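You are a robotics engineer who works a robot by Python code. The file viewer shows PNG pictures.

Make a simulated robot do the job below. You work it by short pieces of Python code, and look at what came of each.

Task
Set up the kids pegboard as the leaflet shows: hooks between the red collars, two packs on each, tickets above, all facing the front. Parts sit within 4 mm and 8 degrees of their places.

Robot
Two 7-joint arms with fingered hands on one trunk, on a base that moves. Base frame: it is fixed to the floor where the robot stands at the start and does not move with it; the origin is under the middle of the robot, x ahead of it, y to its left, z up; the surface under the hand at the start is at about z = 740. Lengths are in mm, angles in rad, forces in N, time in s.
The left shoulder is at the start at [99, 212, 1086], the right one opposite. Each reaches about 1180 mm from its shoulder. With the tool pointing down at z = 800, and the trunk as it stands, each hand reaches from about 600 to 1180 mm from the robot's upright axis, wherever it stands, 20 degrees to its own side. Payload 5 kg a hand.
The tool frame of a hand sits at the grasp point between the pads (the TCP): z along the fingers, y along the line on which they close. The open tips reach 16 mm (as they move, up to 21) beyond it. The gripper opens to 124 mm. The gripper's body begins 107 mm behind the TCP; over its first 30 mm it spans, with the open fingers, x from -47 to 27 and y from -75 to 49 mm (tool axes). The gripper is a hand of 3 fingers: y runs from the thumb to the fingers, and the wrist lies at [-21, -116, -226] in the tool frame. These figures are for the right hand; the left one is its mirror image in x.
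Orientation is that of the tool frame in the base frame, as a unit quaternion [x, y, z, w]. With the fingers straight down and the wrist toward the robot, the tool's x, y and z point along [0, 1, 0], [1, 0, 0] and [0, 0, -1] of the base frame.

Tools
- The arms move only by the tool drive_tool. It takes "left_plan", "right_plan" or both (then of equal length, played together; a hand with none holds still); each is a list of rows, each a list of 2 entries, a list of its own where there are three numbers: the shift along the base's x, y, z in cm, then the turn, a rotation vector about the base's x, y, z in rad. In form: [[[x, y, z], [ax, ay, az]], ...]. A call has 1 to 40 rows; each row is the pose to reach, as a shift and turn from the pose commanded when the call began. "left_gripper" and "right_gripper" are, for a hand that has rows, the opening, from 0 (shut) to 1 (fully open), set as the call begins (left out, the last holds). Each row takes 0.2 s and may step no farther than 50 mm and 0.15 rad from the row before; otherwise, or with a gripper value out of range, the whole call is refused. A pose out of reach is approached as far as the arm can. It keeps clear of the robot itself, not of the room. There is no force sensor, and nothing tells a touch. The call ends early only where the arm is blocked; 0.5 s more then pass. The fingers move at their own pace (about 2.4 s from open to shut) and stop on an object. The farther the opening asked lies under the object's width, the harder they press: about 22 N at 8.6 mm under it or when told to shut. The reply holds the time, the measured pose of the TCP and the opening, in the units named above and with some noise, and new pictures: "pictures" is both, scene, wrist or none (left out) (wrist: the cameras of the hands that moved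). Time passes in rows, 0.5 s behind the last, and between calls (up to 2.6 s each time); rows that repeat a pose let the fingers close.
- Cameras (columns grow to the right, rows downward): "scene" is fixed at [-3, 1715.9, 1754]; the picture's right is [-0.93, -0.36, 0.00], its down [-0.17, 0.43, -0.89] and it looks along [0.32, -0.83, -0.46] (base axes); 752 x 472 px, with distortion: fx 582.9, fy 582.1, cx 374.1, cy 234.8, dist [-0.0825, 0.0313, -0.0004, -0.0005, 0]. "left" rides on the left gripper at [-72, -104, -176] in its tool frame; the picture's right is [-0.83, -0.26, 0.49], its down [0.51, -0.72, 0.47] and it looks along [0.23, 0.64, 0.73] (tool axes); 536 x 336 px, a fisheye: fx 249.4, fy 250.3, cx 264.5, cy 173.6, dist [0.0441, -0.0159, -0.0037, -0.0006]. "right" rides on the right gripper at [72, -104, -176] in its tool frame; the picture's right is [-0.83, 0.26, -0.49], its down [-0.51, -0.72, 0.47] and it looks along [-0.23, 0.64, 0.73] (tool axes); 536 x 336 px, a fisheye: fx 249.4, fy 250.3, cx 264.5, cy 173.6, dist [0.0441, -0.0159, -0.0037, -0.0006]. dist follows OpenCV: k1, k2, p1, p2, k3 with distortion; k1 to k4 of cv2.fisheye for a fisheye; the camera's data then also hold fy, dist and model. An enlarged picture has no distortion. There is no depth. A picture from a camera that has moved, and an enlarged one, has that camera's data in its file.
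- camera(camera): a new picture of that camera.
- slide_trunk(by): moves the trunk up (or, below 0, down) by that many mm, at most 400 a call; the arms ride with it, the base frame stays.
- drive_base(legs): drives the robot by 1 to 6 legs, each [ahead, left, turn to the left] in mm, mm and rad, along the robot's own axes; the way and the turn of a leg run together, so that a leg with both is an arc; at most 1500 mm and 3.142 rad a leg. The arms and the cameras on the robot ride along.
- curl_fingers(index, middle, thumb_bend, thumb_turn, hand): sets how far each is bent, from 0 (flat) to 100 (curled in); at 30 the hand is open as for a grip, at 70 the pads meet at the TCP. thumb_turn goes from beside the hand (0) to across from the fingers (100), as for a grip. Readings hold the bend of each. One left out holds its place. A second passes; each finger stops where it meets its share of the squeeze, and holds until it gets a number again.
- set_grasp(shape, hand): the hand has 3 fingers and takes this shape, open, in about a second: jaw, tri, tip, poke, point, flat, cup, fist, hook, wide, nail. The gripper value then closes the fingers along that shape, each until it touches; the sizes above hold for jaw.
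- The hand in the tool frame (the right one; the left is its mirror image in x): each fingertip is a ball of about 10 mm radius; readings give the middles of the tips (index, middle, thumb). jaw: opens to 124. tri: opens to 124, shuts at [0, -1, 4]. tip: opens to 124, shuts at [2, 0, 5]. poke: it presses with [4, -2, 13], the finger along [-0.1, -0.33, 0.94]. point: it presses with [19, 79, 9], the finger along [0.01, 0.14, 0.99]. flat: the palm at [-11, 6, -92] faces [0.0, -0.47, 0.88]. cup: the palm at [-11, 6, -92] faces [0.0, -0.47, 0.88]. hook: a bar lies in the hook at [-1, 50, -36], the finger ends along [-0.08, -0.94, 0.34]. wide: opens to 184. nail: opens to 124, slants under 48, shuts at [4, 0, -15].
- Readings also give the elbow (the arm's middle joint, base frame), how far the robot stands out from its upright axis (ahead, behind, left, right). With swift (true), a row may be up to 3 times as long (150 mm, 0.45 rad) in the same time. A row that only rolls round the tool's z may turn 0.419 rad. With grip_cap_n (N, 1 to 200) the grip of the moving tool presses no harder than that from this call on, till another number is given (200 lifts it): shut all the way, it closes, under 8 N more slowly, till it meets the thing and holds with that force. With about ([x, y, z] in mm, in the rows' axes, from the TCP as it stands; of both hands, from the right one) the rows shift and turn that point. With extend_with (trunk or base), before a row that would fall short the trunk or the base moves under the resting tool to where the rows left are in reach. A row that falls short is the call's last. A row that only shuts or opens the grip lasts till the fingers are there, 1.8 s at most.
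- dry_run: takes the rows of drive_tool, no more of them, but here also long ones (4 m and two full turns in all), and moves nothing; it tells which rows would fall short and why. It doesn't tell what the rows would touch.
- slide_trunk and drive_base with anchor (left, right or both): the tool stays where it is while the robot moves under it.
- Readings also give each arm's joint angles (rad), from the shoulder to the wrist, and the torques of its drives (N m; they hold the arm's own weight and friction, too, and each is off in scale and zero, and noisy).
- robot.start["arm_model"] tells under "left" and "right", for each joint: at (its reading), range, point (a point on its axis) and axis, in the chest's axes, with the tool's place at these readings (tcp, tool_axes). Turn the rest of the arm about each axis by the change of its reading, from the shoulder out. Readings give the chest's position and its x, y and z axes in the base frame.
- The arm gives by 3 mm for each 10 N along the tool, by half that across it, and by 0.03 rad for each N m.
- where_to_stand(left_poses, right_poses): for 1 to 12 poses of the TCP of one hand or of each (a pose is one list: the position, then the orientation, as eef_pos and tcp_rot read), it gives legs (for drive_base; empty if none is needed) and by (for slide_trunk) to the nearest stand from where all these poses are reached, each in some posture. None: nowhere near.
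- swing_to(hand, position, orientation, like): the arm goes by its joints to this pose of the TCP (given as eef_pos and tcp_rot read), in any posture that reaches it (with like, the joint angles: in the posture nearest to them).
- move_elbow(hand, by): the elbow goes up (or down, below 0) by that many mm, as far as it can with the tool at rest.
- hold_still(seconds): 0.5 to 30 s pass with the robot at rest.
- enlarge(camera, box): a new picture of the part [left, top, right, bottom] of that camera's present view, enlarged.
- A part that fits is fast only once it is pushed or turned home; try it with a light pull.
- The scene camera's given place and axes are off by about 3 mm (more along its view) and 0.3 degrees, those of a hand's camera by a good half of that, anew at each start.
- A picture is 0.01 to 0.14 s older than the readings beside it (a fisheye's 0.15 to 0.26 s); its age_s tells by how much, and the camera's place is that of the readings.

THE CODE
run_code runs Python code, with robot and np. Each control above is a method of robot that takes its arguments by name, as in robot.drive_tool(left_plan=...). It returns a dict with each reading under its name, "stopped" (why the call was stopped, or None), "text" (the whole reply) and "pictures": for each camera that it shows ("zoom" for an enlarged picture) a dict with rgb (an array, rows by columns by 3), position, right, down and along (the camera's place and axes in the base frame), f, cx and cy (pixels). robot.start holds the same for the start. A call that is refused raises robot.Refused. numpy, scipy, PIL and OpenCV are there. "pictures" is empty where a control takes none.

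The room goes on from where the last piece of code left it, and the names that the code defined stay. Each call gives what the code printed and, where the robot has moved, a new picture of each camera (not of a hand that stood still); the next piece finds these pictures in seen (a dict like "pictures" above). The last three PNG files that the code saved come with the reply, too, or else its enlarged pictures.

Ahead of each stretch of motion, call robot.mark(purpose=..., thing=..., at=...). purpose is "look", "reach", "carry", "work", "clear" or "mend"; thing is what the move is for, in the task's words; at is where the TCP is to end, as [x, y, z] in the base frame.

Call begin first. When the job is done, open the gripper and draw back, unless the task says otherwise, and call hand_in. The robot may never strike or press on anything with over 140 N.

Request:
begin()

```text
The code runs in /workdir/runs/start0.
time: 0.0
left_eef_pos: [653.6, 335.6, 1212.9]
left_tcp_rot: [0.707, 0.707, 0.0, 0.0]
left_opening: 123.6
left_shape: jaw
left_bend: [30.0, 30.0, 30.0, 97.0]
left_fingertips: [[-9.4, 71.6, 4.4], [15.8, 70.6, 4.9], [-0.3, -71.7, 1.6]]
left_joint angles: [2.143, 0.976, -0.611, 1.937, 1.319, -2.011, 0.721]
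left_joint torques: [31.87, 1.47, 12.34, -3.9, -0.59, 1.25, 0.14]
left_elbow: [383.9, 595.8, 1099.7]
right_eef_pos: [563.7, -205.7, 1096.6]
right_tcp_rot: [0.707, 0.707, -0.001, 0.0]
right_opening: 123.6
right_shape: jaw
right_bend: [30.0, 30.0, 30.0, 97.0]
right_fingertips: [[9.2, 70.6, 4.1], [-16.3, 71.5, 4.7], [-0.1, -72.3, 2.1]]
right_joint angles: [2.023, 0.934, -0.67, 2.351, 1.356, -2.011, 1.155]
right_joint torques: [29.33, 4.65, 12.41, -5.37, -1.0, 0.68, 0.12]
right_elbow: [399.1, -581.5, 1059.0]
trunk travel left (down, up): [-275.0, 288.0]
robot x, y, heading: [-0.1, -0.3, 0.003]
stands out: [749.0, 297.0, 693.0, 674.0]
chest position: [83.5, 0.6, 1098.6]
chest axes: [[0.8074, 0.0, -0.59], [0.0, 1.0, 0.0], [0.59, 0.0, 0.8074]]
at 0 s; pictures: scene, right, left
```

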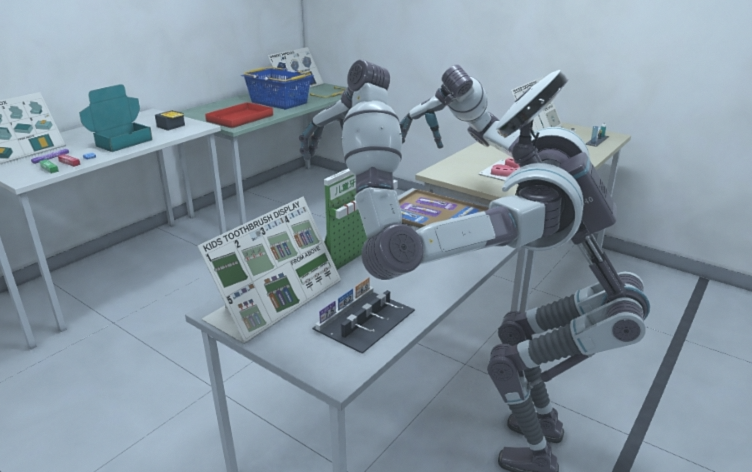

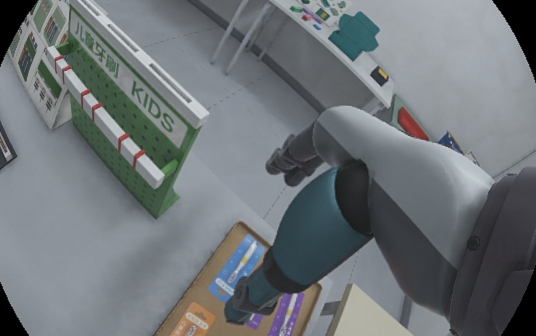

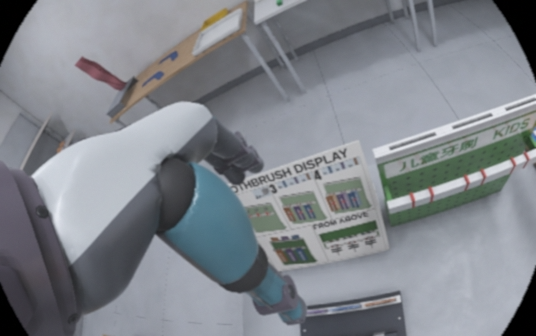

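```python
from PIL import Image
import cv2, os
print(robot.start.keys())
print(robot.start['arm_model'])
for k,v in robot.start['pictures'].items():
    print(k,{a:(b if a!='rgb' else b.shape) for a,b in v.items()})
r=robot.enlarge(camera='scene',box=[190,190,350,350])
print(r['text'])
print({a:(b if a!='rgb' else b.shape) for a,b in r['pictures']['zoom'].items()})
r=robot.enlarge(camera='scene',box=[300,265,425,360])
r=robot.enlarge(camera='scene',box=[380,170,500,240])
```

```text
dict_keys(['stopped', 'text', 'time', 'left_eef_pos', 'left_tcp_rot', 'left_opening', 'left_shape', 'left_bend', 'left_fingertips', 'left_joint angles', 'left_joint torques', 'left_elbow', 'right_eef_pos', 'right_tcp_rot', 'right_opening', 'right_shape', 'right_bend', 'right_fingertips', 'right_joint angles', 'right_joint torques', 'right_elbow', 'trunk travel left (down, up)', 'robot x, y, heading', 'stands out', 'chest position', 'chest axes', 'pictures', 'arm_model'])
{'left': {'at': [2.14239, 0.97599, -0.61069, 1.93784, 1.31877, -2.0101, 0.72047], 'range': [[-1.15192, 2.96706], [-0.40143, 2.56563], [-2.56563, 2.56563], [0.03491, 2.51327], [-2.86234, 2.86234], [-2.00713, 2.00713], [-3.00197, 3.00197]], 'point': [[20.0, 127.9, 0.0], [20.0, 211.7, 0.0], [87.6, 330.6, 43.5], [243.9, 596.4, 179.0], [229.4, 535.7, 310.7], [166.4, 356.4, 543.2], [219.0, 356.4, 527.3]], 'axis': [[0.0, -1.0, 0.0], [-0.541, 0.0, 0.841], [-0.4712, -0.8283, -0.3032], [0.8809, -0.459, -0.1152], [0.2099, 0.5971, -0.7742], [-0.1911, -0.7515, -0.6315], [-0.9571, -0.0001, 0.2897]], 'slides': [False, False, False, False, False, False, False], 'tcp': [392.9, 335.0, 429.5], 'tool_axes': [[-0.0001, 1.0, 0.0], [0.8074, 0.0001, 0.59], [0.59, 0.0001, -0.8074]]}, 'right': {'at': [2.02371, 0.93358, -0.67021, 2.35096, 1.35525, -2.00992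, 1.15523], 'range': [[-1.15192, 2.96706], [-0.40143, 2.56563], [-2.56563, 2.56563], [0.03491, 2.51327], [-2.86234, 2.86234], [-2.00713, 2.00713], [-3.00197, 3.00197]], 'point': [[20.0, -128.0, 0.0], [20.0, -211.7, 0.0], [96.8, -327.1, 37.4], [279.7, -583.0, 157.7], [253.5, -477.2, 254.5], [163.2, -228.5, 396.5], [215.8, -228.5, 380.6]], 'axis': [[0.0, -1.0, 0.0], [0.4375, 0.0, -0.8992], [0.5349, -0.8038, 0.2603], [-0.8382, -0.4662, 0.2829], [-0.3009, 0.828, 0.4731], [0.2651, -0.4039, 0.8755], [0.9571, -0.0001, -0.2898]], 'slides': [False, False, False, False, False, False, False], 'tcp': [389.7, -207.2, 282.8], 'tool_axes': [[0.0002, 1.0, 0.0003], [0.8074, -0.0003, 0.59], [0.59, 0.0001, -0.8074]]}}
scene {'position': array([  -3. , 1715.9, 1754. ]), 'right': array([-0.9324, -0.3613,  0.    ]), 'down': array([-0.1653,  0.4265, -0.8893]), 'along': array([ 0.3213, -0.8292, -0.4574]), 'f': 582.9, 'cx': 374.1, 'cy': 234.8, 'fy': 582.1, 'dist': array([-0.0825,  0.0313, -0.0004, -0.0005,  0.    ]), 'model': 'radial', 'age_s': 0.022, 'rgb': (472, 752, 3)}
right {'position': array([ 458.8, -133.2, 1273.3]), 'right': array([ 0.2609, -0.8304,  0.4922]), 'down': array([-0.7219, -0.5064, -0.4716]), 'along': array([ 0.6409, -0.2323, -0.7316]), 'f': 249.4, 'cx': 264.5, 'cy': 173.6, 'fy': 250.3, 'dist': array([ 0.0441, -0.0159, -0.0037, -0.0006]), 'model': 'fisheye', 'age_s': 0.237, 'rgb': (336, 536, 3)}
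left {'position': array([ 549.7,  261.1, 1388.8]), 'right': array([-0.2607, -0.8315, -0.4905]), 'down': array([-0.7233,  0.5048, -0.4712]), 'along': array([ 0.6394,  0.2319, -0.733 ]), 'f': 249.4, 'cx': 264.5, 'cy': 173.6, 'fy': 250.3, 'dist': array([ 0.0441, -0.0159, -0.0037, -0.0006]), 'model': 'fisheye', 'age_s': 0.219, 'rgb': (336, 536, 3)}
2.91 times; it has an f, cx and cy of its own
{'position': array([  -3. , 1715.9, 1754. ]), 'right': array([-0.9324, -0.3613,  0.    ]), 'down': array([-0.1653,  0.4265, -0.8893]), 'along': array([ 0.3213, -0.8292, -0.4574]), 'f': 1698.5, 'cx': 682.0, 'cy': 131.6, 'age_s': 0.022, 'rgb': (472, 752, 3)}
at 0 s; pictures: 002_zoom.png, 003_zoom.png, 004_zoom.png
```

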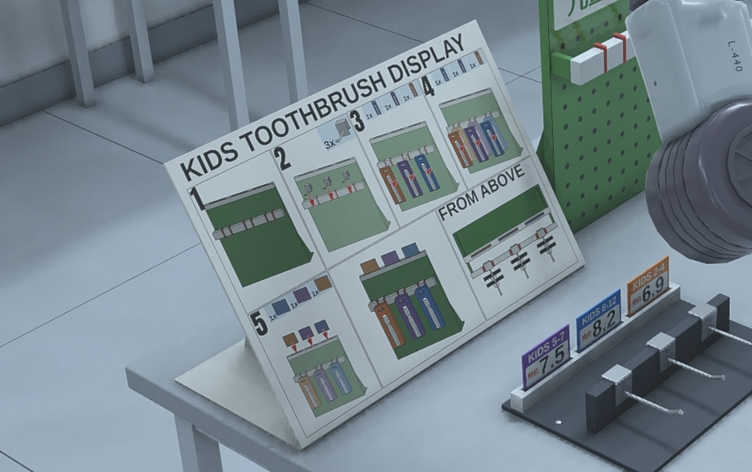

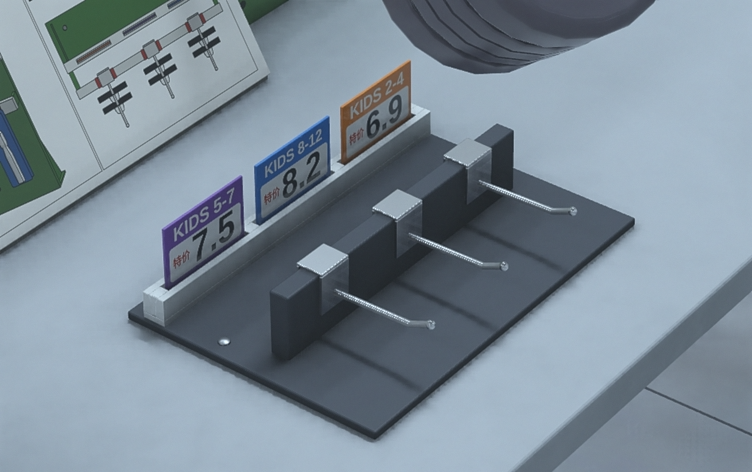

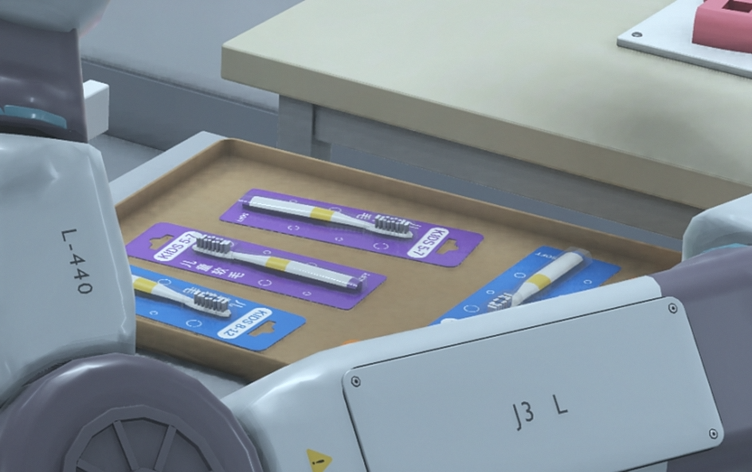

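```python
r=robot.enlarge(camera='scene',box=[200,230,280,300])
r=robot.enlarge(camera='scene',box=[255,195,335,265])
r=robot.enlarge(camera='scene',box=[260,250,345,320])
```

```text
at 0 s; pictures: 005_zoom.png, 006_zoom.png, 007_zoom.png
```

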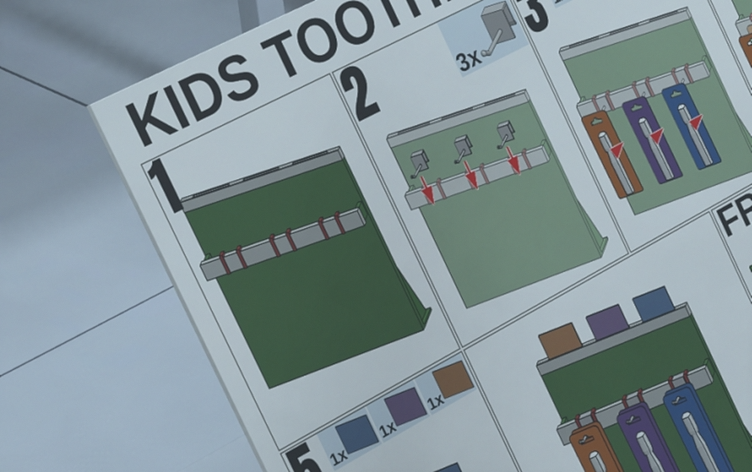

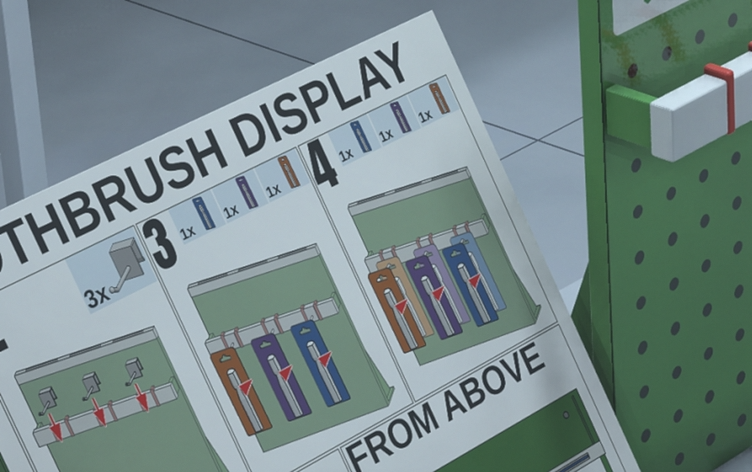

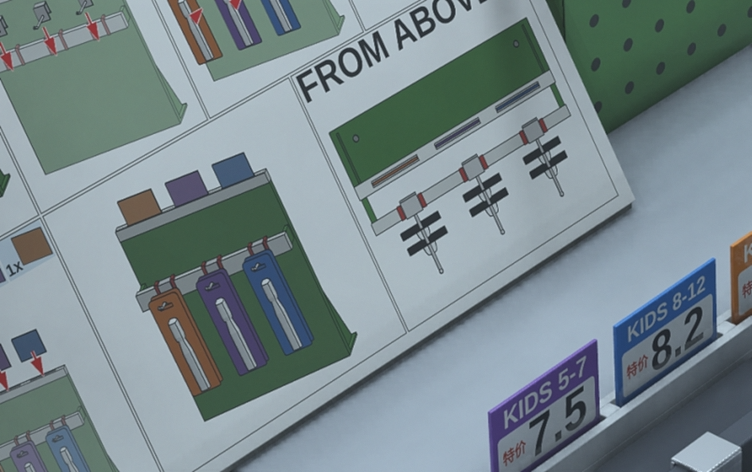

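```python
r=robot.enlarge(camera='left',box=[230,130,400,280])
r=robot.enlarge(camera='left',box=[360,80,536,240])
r=robot.enlarge(camera='right',box=[20,0,240,230])
```

```text
at 0 s; pictures: 008_zoom.png, 009_zoom.png, 010_zoom.png
```

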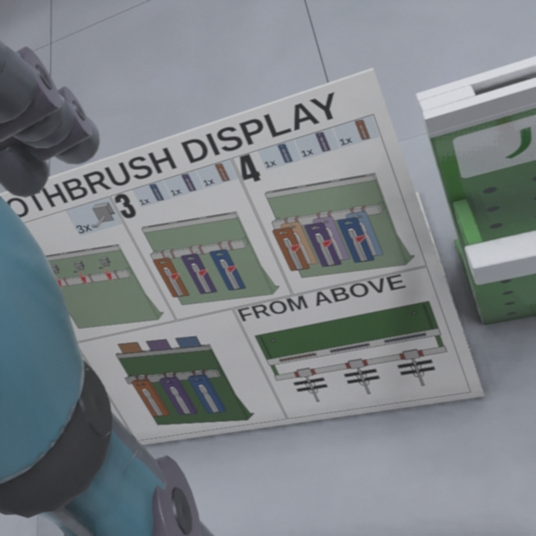

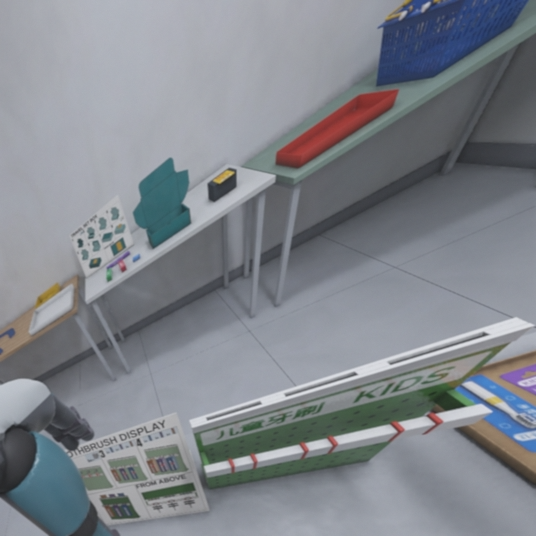

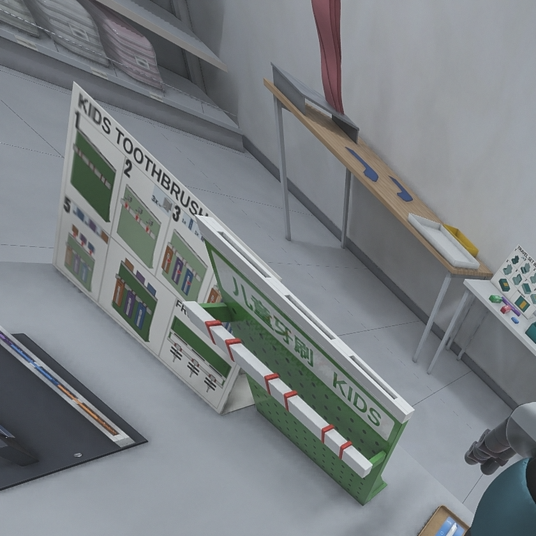

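```python
from scipy.spatial.transform import Rotation as Rot
from scipy.optimize import least_squares
np.set_printoptions(precision=1,suppress=True,linewidth=160)
def camR(c):
    R=np.array([c['right'],c['down'],c['along']],float)
    U,S,Vt=np.linalg.svd(R); return U@Vt
def Kmat(c): return np.array([[c['f'],0,c['cx']],[0,c.get('fy',c['f']),c['cy']],[0,0,1.]])
def ray(c,uv):
    uv=np.array(uv,float).reshape(-1,1,2)
    m=c.get('model')
    if m=='fisheye': n=cv2.fisheye.undistortPoints(uv,Kmat(c),np.array(c['dist'],float))
    elif m=='radial': n=cv2.undistortPoints(uv,Kmat(c),np.array(c['dist'],float))
    else: n=cv2.undistortPoints(uv,Kmat(c),None)
    n=n.reshape(-1,2); d=np.c_[n,np.ones(len(n))]@camR(c)
    d/=np.linalg.norm(d,axis=1)[:,None]
    return d[0] if len(d)==1 else d
def proj(c,P):
    P=np.array(P,float).reshape(-1,3); q=(P-c['position'])@camR(c).T
    m=c.get('model')
    if m=='fisheye':
        r=np.hypot(q[:,0],q[:,1]); th=np.arctan2(r,q[:,2]); k=c['dist']
        td=th*(1+k[0]*th**2+k[1]*th**4+k[2]*th**6+k[3]*th**8)
        s=td/np.maximum(r,1e-9)
        uv=np.c_[q[:,0]*s*c['f']+c['cx'],q[:,1]*s*c['fy']+c['cy']]
    else:
        uv,_=cv2.projectPoints(q.reshape(-1,1,3),np.zeros(3),np.zeros(3),Kmat(c),np.array(c['dist'],float) if m=='radial' else None)
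        uv=uv.reshape(-1,2)
    return uv[0] if len(uv)==1 else uv
def hit(c,uv,z=None,n=(0,0,1),p=None):
    d=ray(c,uv); n=np.array(n,float)
    if p is None: p=np.array([0,0,z],float)
    t=((np.array(p)-c['position'])@n)/(d@n)
    return c['position']+d*(t[...,None] if d.ndim==2 else t)
def tri(obs):
    A=np.zeros((3,3));b=np.zeros(3)
    for c,uv in obs:
        d=ray(c,uv);M=np.eye(3)-np.outer(d,d);A+=M;b+=M@c['position']
    P=np.linalg.solve(A,b)
    e=[np.linalg.norm(np.cross(P-c['position'],ray(c,uv))) for c,uv in obs]
    return P,np.round(e,1)
def zoom(cam,box):
    return robot.enlarge(camera=cam,box=[int(b) for b in box])['pictures']['zoom']
def save(img,name,s=1):
    im=Image.fromarray(np.asarray(img).astype(np.uint8))
    if s!=1: im=im.resize((int(im.width*s),int(im.height*s)),Image.LANCZOS)
    im.save(name)
Z={}
Z['L1']=zoom('left',[365,130,445,235])
Z['L2']=zoom('left',[450,90,536,200])
Z['R1']=zoom('right',[130,90,220,225])
for k in Z: print(k,{a:(b if a!='rgb' else b.shape) for a,b in Z[k].items()})
```

```text
L1 {'position': array([ 549.7,  261.1, 1388.8]), 'right': array([-0.3, -0.8, -0.5]), 'down': array([-0.7,  0.5, -0.5]), 'along': array([ 0.6,  0.2, -0.7]), 'f': 1053.9, 'cx': -419.9, 'cy': 221.0, 'age_s': 0.219, 'rgb': (536, 536, 3)}
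L2 {'position': array([ 549.7,  261.1, 1388.8]), 'right': array([-0.3, -0.8, -0.5]), 'down': array([-0.7,  0.5, -0.5]), 'along': array([ 0.6,  0.2, -0.7]), 'f': 511.6, 'cx': -460.2, 'cy': 375.7, 'age_s': 0.219, 'rgb': (536, 536, 3)}
R1 {'position': array([ 458.8, -133.2, 1273.3]), 'right': array([ 0.3, -0.8,  0.5]), 'down': array([-0.7, -0.5, -0.5]), 'along': array([ 0.6, -0.2, -0.7]), 'f': 881.4, 'cx': 617.8, 'cy': 334.6, 'age_s': 0.237, 'rgb': (536, 536, 3)}
at 0 s; pictures: 011_zoom.png, 012_zoom.png, 013_zoom.png
```

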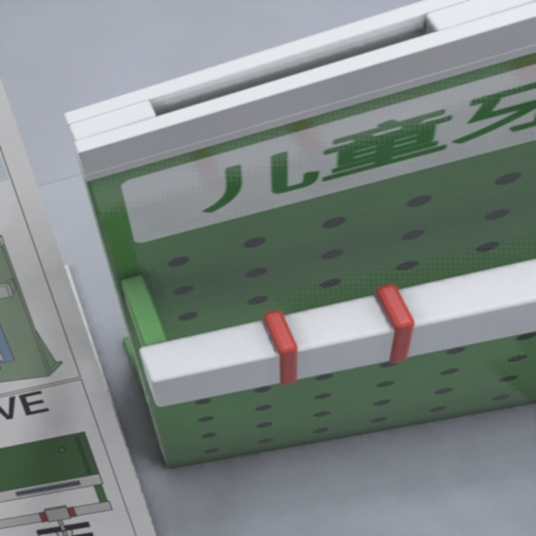

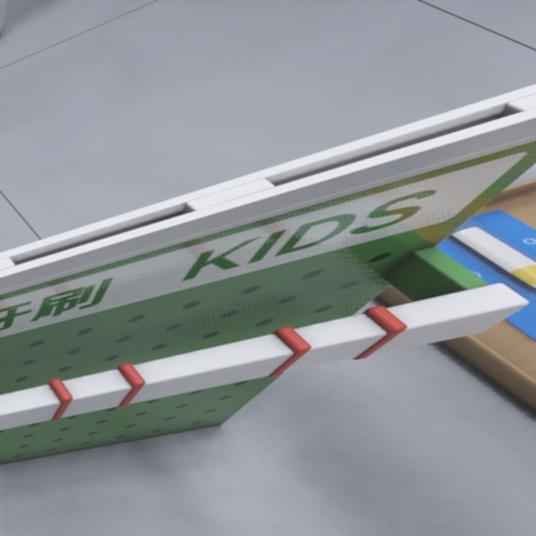

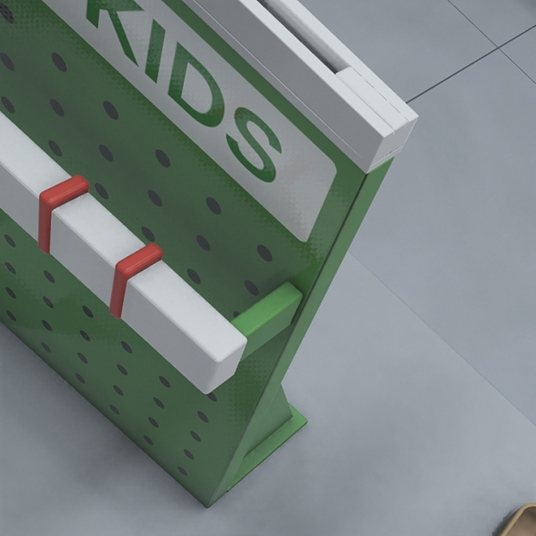

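```python
Z['R2']=zoom('right',[35,0,125,110])
Z['R3']=zoom('right',[70,50,160,160])
Z['S1']=zoom('scene',[315,160,395,240])
```

```text
at 0 s; pictures: 014_zoom.png, 015_zoom.png, 016_zoom.png
```

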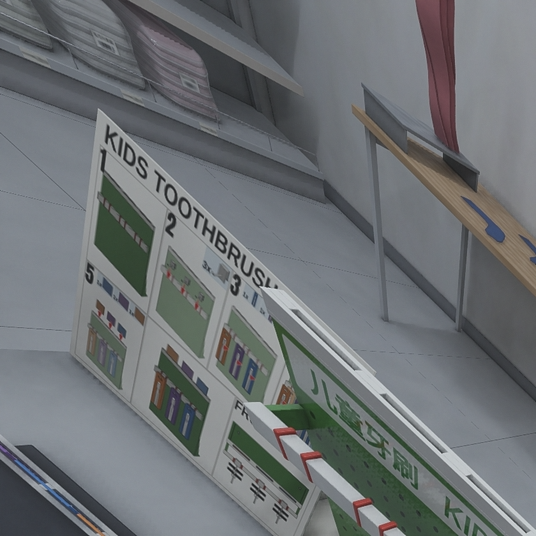

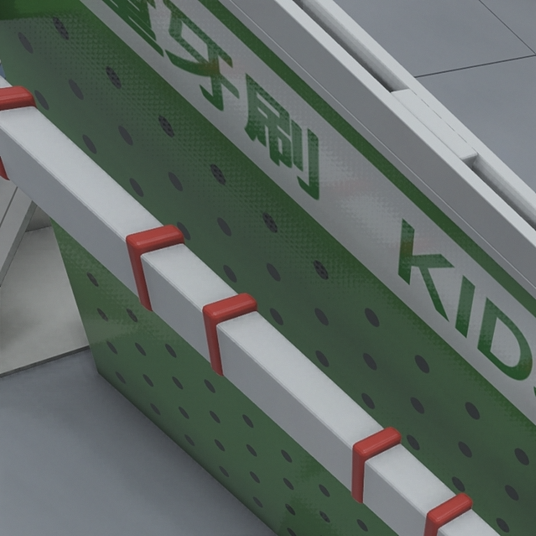

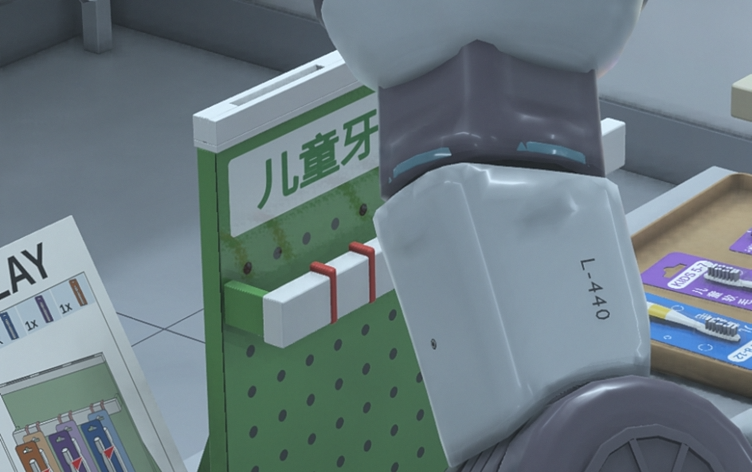

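```python
Z['R4']=zoom('right',[150,210,340,336])
Z['L3']=zoom('left',[290,270,410,336])
Z['L4']=zoom('left',[310,205,390,265])
```

```text
at 0 s; pictures: 017_zoom.png, 018_zoom.png, 019_zoom.png
```

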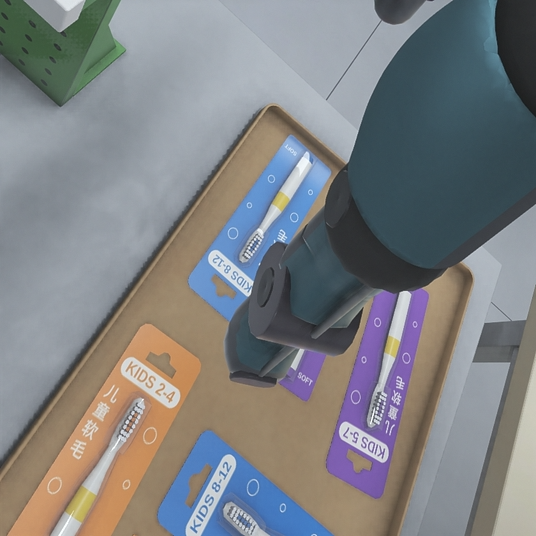

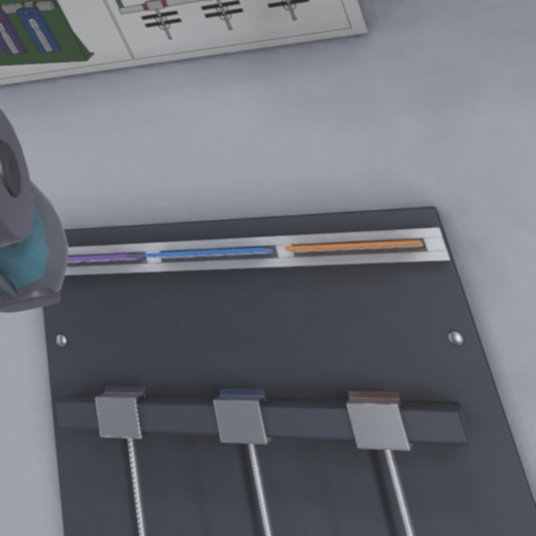

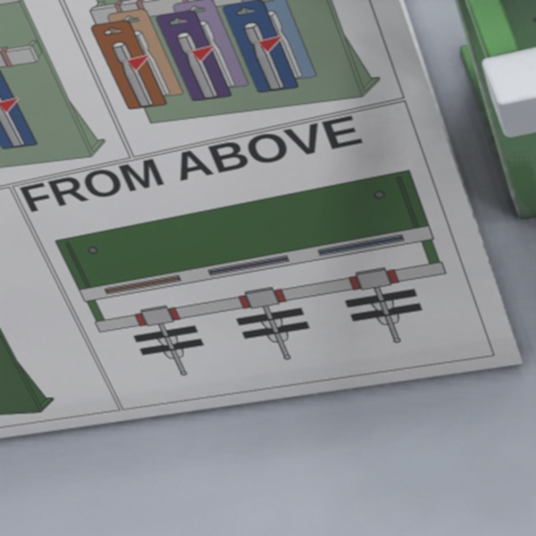

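```python
Z['S2']=zoom('scene',[300,265,425,360])
def T(*a):
    P,e=tri([(Z[a[i]],a[i+1]) for i in range(0,len(a),2)]); return P,e
print('c1f',T('L1',(289,349),'S1',(332,270),'R2',(277,431)))
print('c1b',T('L1',(273,314),'S1',(313,264),'R2',(294,429)))
print('c2f',T('L1',(404,324),'S1',(371,251),'R2',(303,456)))
print('c2b',T('L1',(386,289),'S1',(352,244),'R2',(320,453)))
print('c3f',T('L2',(68,398),'R3',(131,243)))
print('c3b',T('L2',(55,381),'R3',(180,233)))
print('c4f',T('L2',(140,382),'R3',(208,312)))
print('c4b',T('L2',(124,366),'R3',(254,301)))
print('c5f',T('L2',(303,346),'R3',(357,450),'R1',(45,200)))
print('c5b',T('L2',(282,330),'R3',(398,434),'R1',(84,182)))
print('c6f',T('L2',(399,326),'R3',(431,519),'R1',(121,270)))
print('c6b',T('L2',(374,309),'R3',(468,500),'R1',(158,250)))
print('rail L top front',T('L1',(153,375),'S1',(277,304)))
print('rail L top back',T('L1',(140,348),'S1',(263,296)))
print('rail L bot front',T('L1',(160,405),'S1',(280,348)))
print('rail R top front',T('L2',(527,303),'R1',(217,364)))
print('rail R top back',T('L2',(501,284),'R1',(246,340)))
print('top L front',T('L1',(79,152),'S1',(215,122)))
print('top L back',T('L1',(66,114),'S1',(193,114)))
print('slot1 L',T('L1',(153,107),'S1',(230,102)))
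print('slot1 R',T('L1',(430,23),'S1',(322,66)))
print('slot3 R',T('L2',(513,106),'R1',(342,69)))
print('slot3 L',T('L2',(270,182),'R3',(470,158)))
print('slot2 R',T('L2',(189,207),'R3',(398,91)))
print('board bottom R',T('L2',(221,425),'R1',(208,507)))
print('hook3 top corners',T('L3',(347,403),'S2',(443,155)),T('L3',(398,403),'S2',(469,138)),T('L3',(409,449),'S2',(492,149)),T('L3',(358,449),'S2',(466,167)))
print('hook2',T('L3',(215,400),'S2',(372,207)),T('L3',(259,400),'S2',(398,189)),T('L3',(267,443),'S2',(422,201)),T('L3',(221,443),'S2',(396,219)))
print('hook1',T('L3',(96,397),'S2',(297,263)),T('L3',(135,397),'S2',(325,244)),T('L3',(141,438),'S2',(349,256)),T('L3',(100,437),'S2',(322,276)))
print('ticket or',T('L3',(286,248),'S2',(340,104)),T('L3',(424,241),'S2',(411,61)))
print('ticket bl',T('L3',(146,254),'S2',(254,166)),T('L3',(272,249),'S2',(329,117)))
print('plate',T('L3',(435,208),'S2',(428,133)), 'screw',T('L3',(61,341),'S2',(224,342)))
```

```text
c1f (array([684.7, 168.9, 989.5]), array([2.8, 2.5, 1.7]))
c1b (array([697.7, 165.4, 989.6]), array([2.8, 2.4, 1.7]))
c2f (array([675.5, 137.1, 989.1]), array([2.7, 2.4, 1.9]))
c2b (array([688.5, 133.4, 989.6]), array([2.6, 2.2, 1.4]))
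c3f (array([654.5,  72. , 992.9]), array([1.7, 1.7]))
c3b (array([668. ,  68. , 991.6]), array([0.8, 0.8]))
c4f (array([645.7,  40.2, 993.3]), array([1.8, 1.8]))
c4b (array([659.1,  36.3, 991.1]), array([0.7, 0.7]))
c5f (array([627.2, -23. , 992.7]), array([3.2, 1.6, 1.6]))
c5b (array([640.6, -27. , 991.2]), array([1.5, 0.6, 1. ]))
c6f (array([617.9, -54.9, 992.8]), array([3.3, 1.8, 1.5]))
c6b (array([631.3, -58.9, 991.5]), array([1.8, 1. , 0.9]))
rail L top front (array([701.4, 205.6, 980.5]), array([1.9, 1.9]))
rail L top back (array([711. , 203.8, 983. ]), array([1.4, 1.4]))
rail L bot front (array([699.7, 206.7, 955.1]), array([2.2, 2.2]))
rail R top front (array([607.1, -96.1, 988.5]), array([2.1, 2.1]))
rail R top back (array([619.2, -99. , 989.5]), array([1.7, 1.7]))
top L front (array([ 739.7,  196. , 1075.8]), array([1.1, 1.1]))
top L back (array([ 754.3,  191.8, 1076.5]), array([1.3, 1.3]))
slot1 L (array([ 741.4,  171. , 1077.1]), array([2.2, 2.2]))
slot1 R (array([ 720.1,  100.9, 1076.4]), array([0.6, 0.6]))
slot3 R (array([ 661.7,  -87.1, 1081.6]), array([1.9, 1.9]))
slot3 L (array([ 680.9,  -18.5, 1081.2]), array([1.5, 1.5]))
slot2 R (array([ 688.4,    8.7, 1081.2]), array([1.5, 1.5]))
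board bottom R (array([ 647.6, -106.4,  751.4]), array([1.2, 1.2]))
hook3 top corners (array([519.5, 344.4, 791.2]), array([2.5, 2.5])) (array([512.5, 320.1, 790.4]), array([1.7, 1.7])) (array([495. , 326.1, 790.2]), array([1.9, 1.9])) (array([501.8, 350.1, 790.3]), array([3., 3.]))
hook2 (array([538.5, 411.5, 791. ]), array([2.6, 2.6])) (array([531.9, 387.9, 790.6]), array([2.2, 2.2])) (array([514.2, 393.5, 790. ]), array([2.2, 2.2])) (array([520.6, 417.6, 790.9]), array([2.7, 2.7]))
hook1 (array([557.4, 479.5, 790.8]), array([2.3, 2.3])) (array([550.7, 456. , 790.5]), array([1.7, 1.7])) (array([533. , 461.2, 790. ]), array([2.1, 2.1])) (array([539.5, 485.2, 790.3]), array([2.3, 2.3]))
ticket or (array([591.1, 334.8, 805.4]), array([2.6, 2.6])) (array([571.7, 266.1, 801.8]), array([2.1, 2.1]))
ticket bl (array([613.7, 414.1, 803.2]), array([2.3, 2.3])) (array([594.1, 343.3, 800.2]), array([3.4, 3.4]))
plate (array([577.8, 247.5, 735.6]), array([7.6, 7.6])) screw (array([592.1, 507.5, 745.1]), array([2.4, 2.4]))
at 0 s; pictures: 020_zoom.png
```

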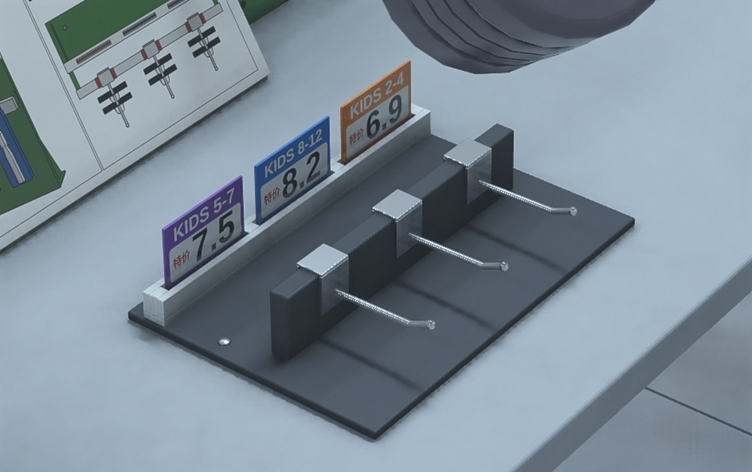

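```python
for i in range(4):
    r=robot.camera(camera='left'); c=r['pictures']['left']; print(np.round(c['position'],2),np.round(c['along']*1000,1), r.get('left_eef_pos'))
print(r['text'])
Z['S3']=zoom('scene',[190,190,350,350])
Z['S4']=zoom('scene',[285,248,345,300])
Z['L5']=zoom('left',[230,130,400,280])
Z['L6']=zoom('left',[315,215,385,262])
print('TR',T('S3',(474,19),'L5',(374,68)))
print('BR',T('S3',(584,266),'L5',(484,396)))
```

```text
[ 549.7  261.1 1388.8] [ 639.4  231.9 -733. ] None
[ 549.7  261.1 1388.8] [ 639.4  231.9 -733. ] None
[ 549.7  261.1 1388.8] [ 639.4  231.9 -733. ] None
[ 549.7  261.1 1388.8] [ 639.4  231.9 -733. ] None
taken
TR (array([ 836. ,  185.2, 1003.3]), array([1.5, 1.5]))
BR (array([690.2, 227.3, 739.8]), array([2.3, 2.3]))
at 0 s; pictures: 026_zoom.png, 027_zoom.png, 028_zoom.png
```

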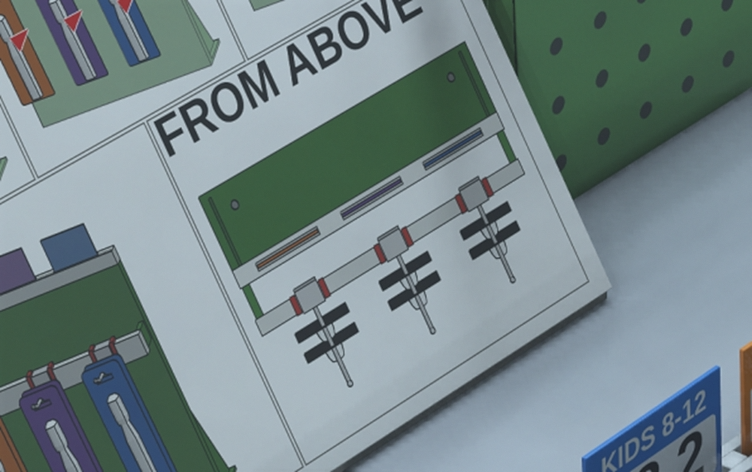

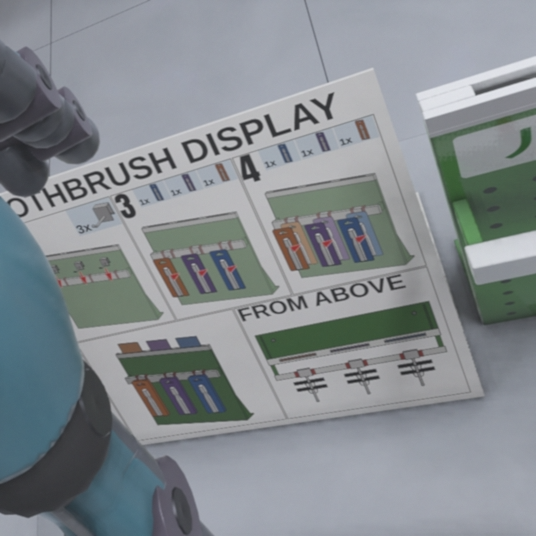

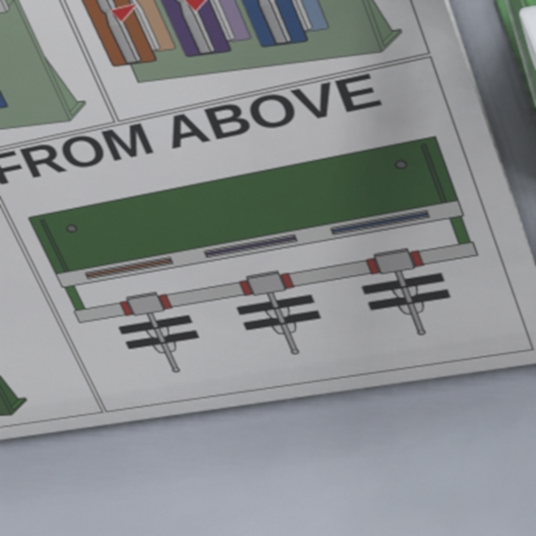

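```python
def ortho(c,o,ex,ey,xr,yr,s):
    xs=np.arange(xr[0],xr[1],1/s); ys=np.arange(yr[0],yr[1],1/s)
    X,Y=np.meshgrid(xs,ys)
    P=np.array(o)+X.reshape(-1,1)*np.array(ex)+Y.reshape(-1,1)*np.array(ey)
    q=(P-c['position'])@camR(c).T
    if c.get('model') is None:
        uv=np.c_[q[:,0]/q[:,2]*c['f']+c['cx'],q[:,1]/q[:,2]*c['f']+c['cy']]
    else: uv=proj(c,P)
    uv=uv.reshape(len(ys),len(xs),2).astype(np.float32)
    return cv2.remap(np.ascontiguousarray(c['rgb']),uv[...,0],uv[...,1],cv2.INTER_CUBIC)
TRp=np.array([836,185.2,1003.3]);BRp=np.array([690.2,227.3,739.8])
ey=(BRp-TRp);ey/=np.linalg.norm(ey)
th=np.radians(-16.1);U=np.array([np.cos(th),np.sin(th),0]);V=np.array([-np.sin(th),np.cos(th),0]);UP=np.array([0,0,1.])
# leaflet plane as seen by the scene camera
BL=hit(Z['S3'],(301,449),740);BRs=hit(Z['S3'],(584,267),740);print(BL,BRs,np.degrees(np.arctan2(*(BL-BRs)[:2])))
ex=(BRs-BL);ex/=np.linalg.norm(ex)
print(ex@ey)
save(ortho(Z['S4'],BRs,ex,ey,(-170,0),(-140,0),6),'a.png')
save(ortho(Z['L6'],BRp,ex,ey,(-170,0),(-140,0),6),'b.png')
save(ortho(Z['S3'],BRs,ex,ey,(-440,10),(-320,10),2.4),'c.png')
```

```text
[809.4 628.9 740. ] [691.7 229.6 740. ] 16.41962576303593
0.0027303922952226474
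at 0 s; pictures: a.png, b.png, c.png
```

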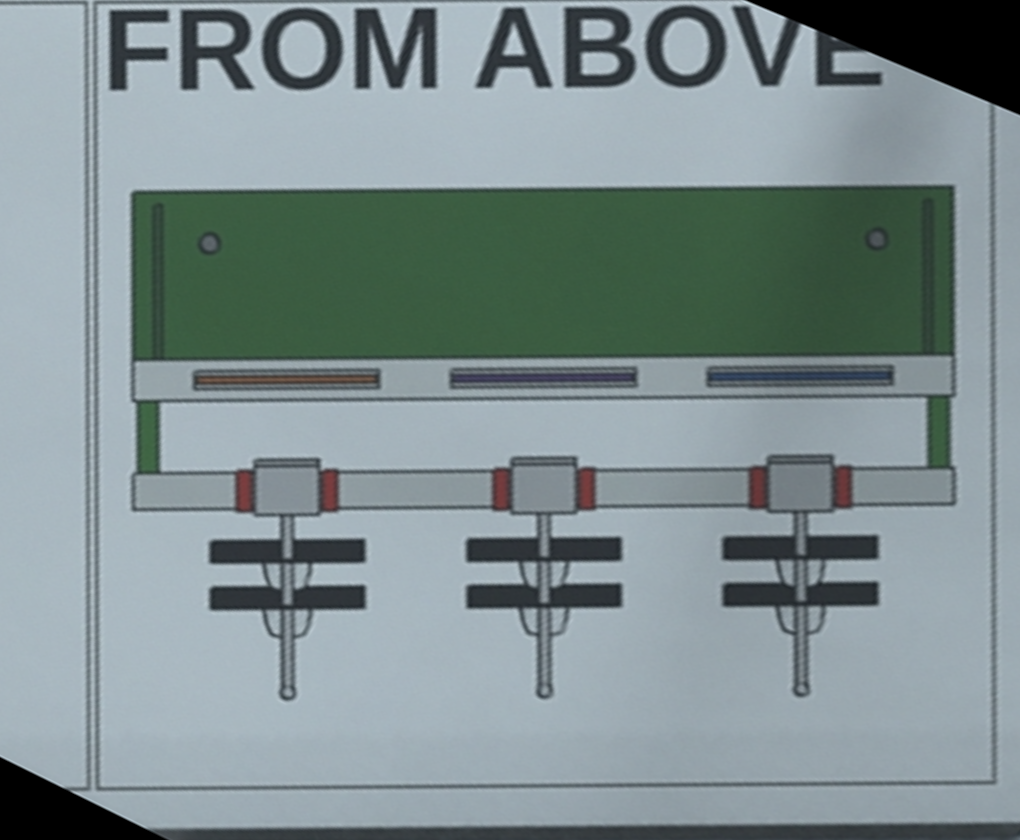

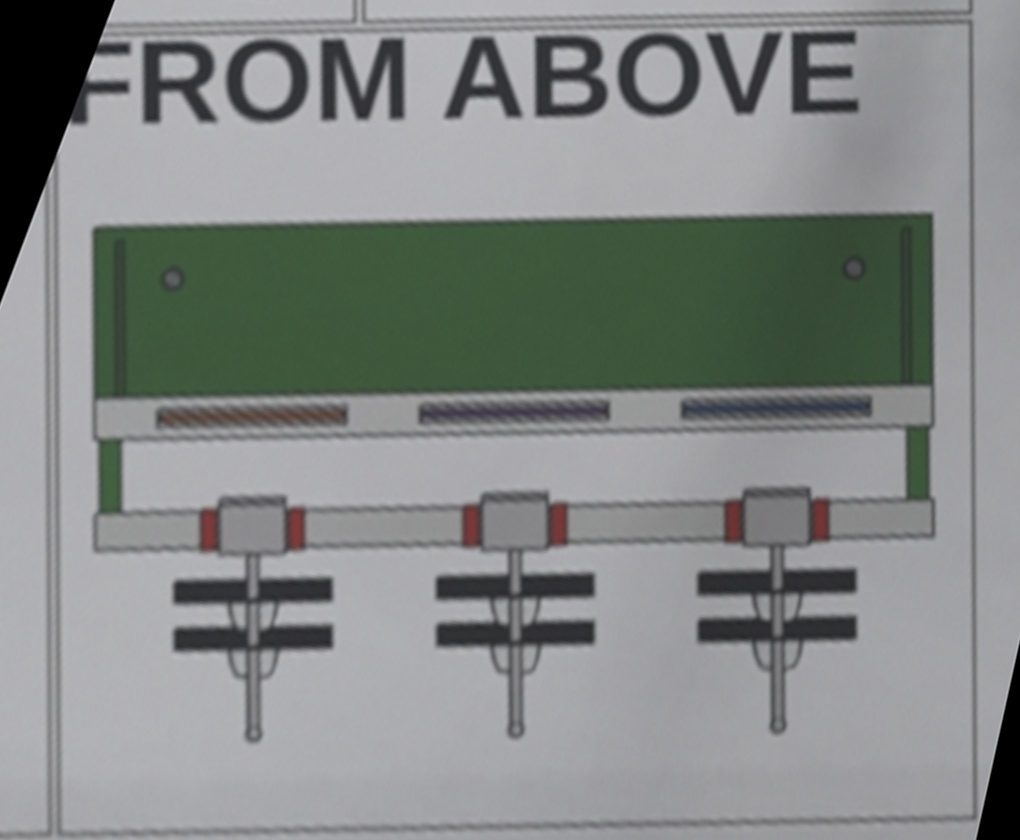

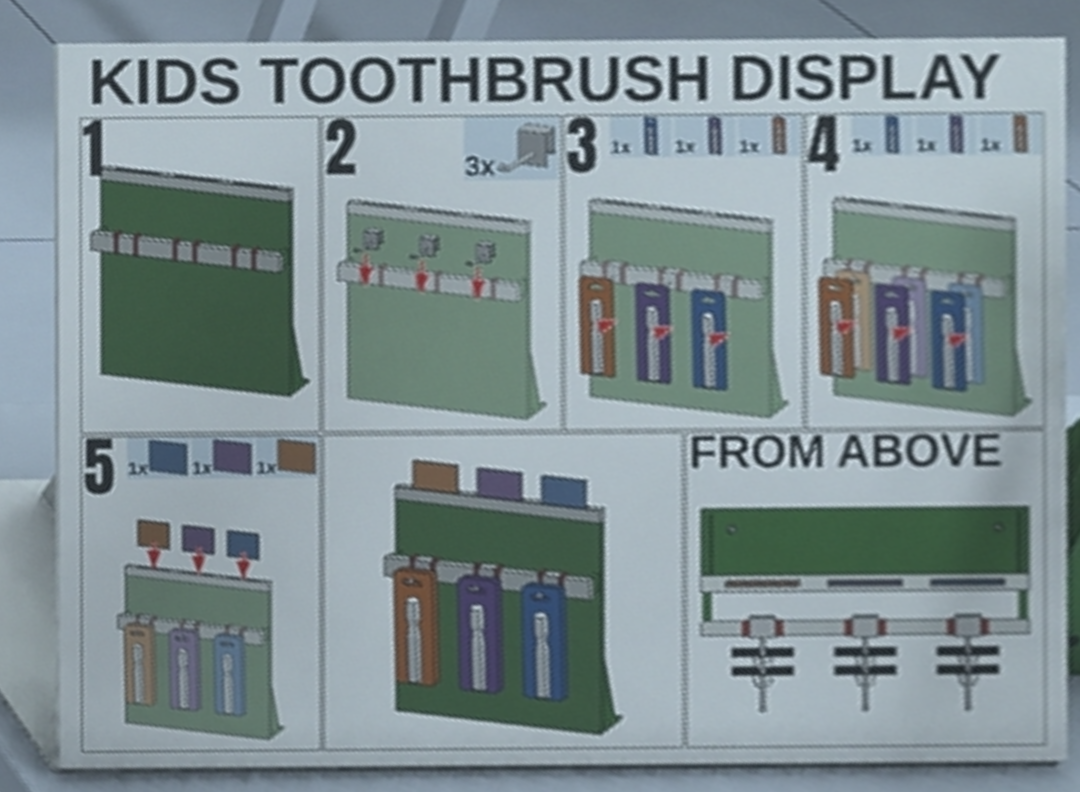

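```python
Z['S5']=zoom('scene',[335,298,380,330])
Z['S6']=zoom('scene',[320,288,365,325])
Z['S7']=zoom('scene',[398,195,460,225])
```

```text
at 0 s; pictures: 029_zoom.png, 030_zoom.png, 031_zoom.png
```

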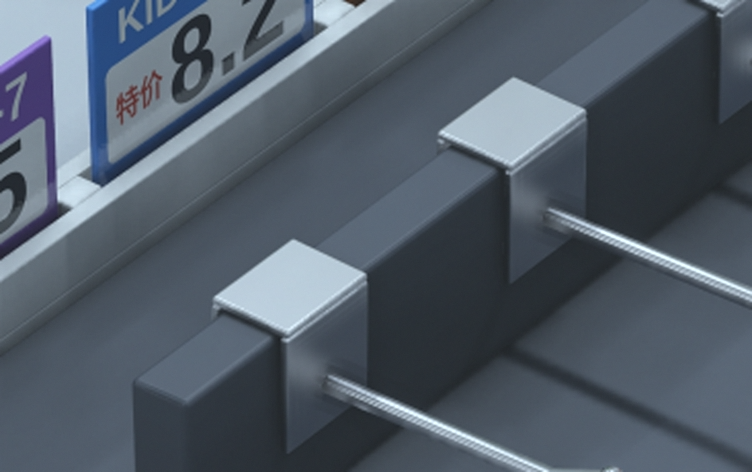

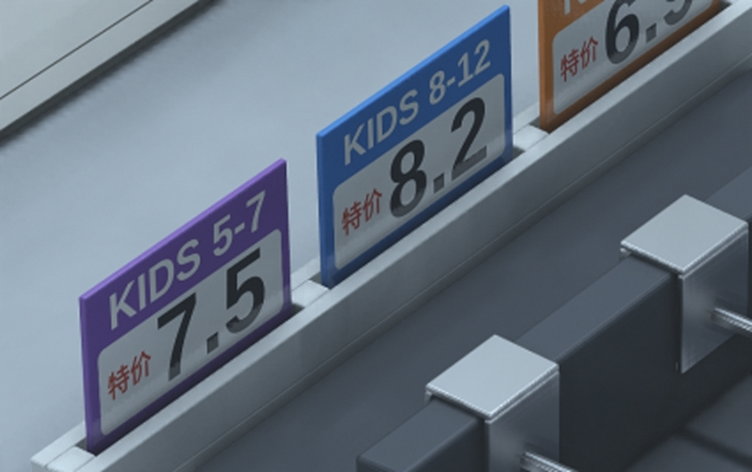

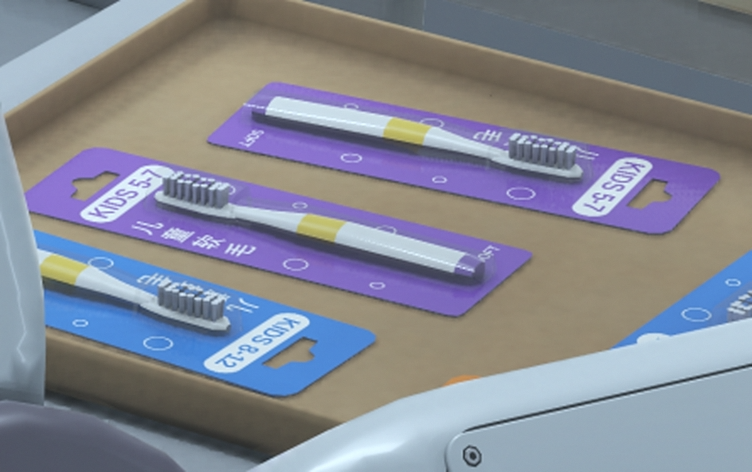

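```python
th=np.radians(-16.3);U=np.array([np.cos(th),np.sin(th),0]);V=np.array([-np.sin(th),np.cos(th),0])
B=np.array([U,V,UP]).T
def b2w(p): return np.array(p,float)@B.T
def w2b(p): return np.array(p,float)@B
def top(c,ur,vr,z,s,grid=50):
    # picture: up = +u, left = +v
    im=ortho(c,[0,0,z],-V,-U,(-vr[1],-vr[0]),(-ur[1],-ur[0]),s).copy()
    if grid:
        for u in np.arange(np.ceil(ur[0]/grid)*grid,ur[1],grid):
            y=int((ur[1]-u)*s); cv2.line(im,(0,y),(12,y),(255,255,0),1); cv2.putText(im,'%d'%u,(14,y+4),0,0.4,(255,255,0),1)
        for v in np.arange(np.ceil(vr[0]/grid)*grid,vr[1],grid):
            x=int((vr[1]-v)*s); cv2.line(im,(x,0),(x,12),(255,255,0),1); cv2.putText(im,'%d'%v,(x-12,24),0,0.4,(255,255,0),1)
    return im
S0=robot.start['pictures']
save(top(S0['scene'],(100,950),(-600,950),740,0.8,100),'a.png')
Z['R5']=zoom('right',[130,190,360,336])
save(top(Z['R5'],(250,800),(-450,50),743,1.8),'b.png')
Z['S8']=zoom('scene',[380,170,500,240])
save(top(Z['S8'],(250,800),(-450,50),743,1.8),'c.png')
```

```text
at 0 s; pictures: a.png, b.png, c.png
```

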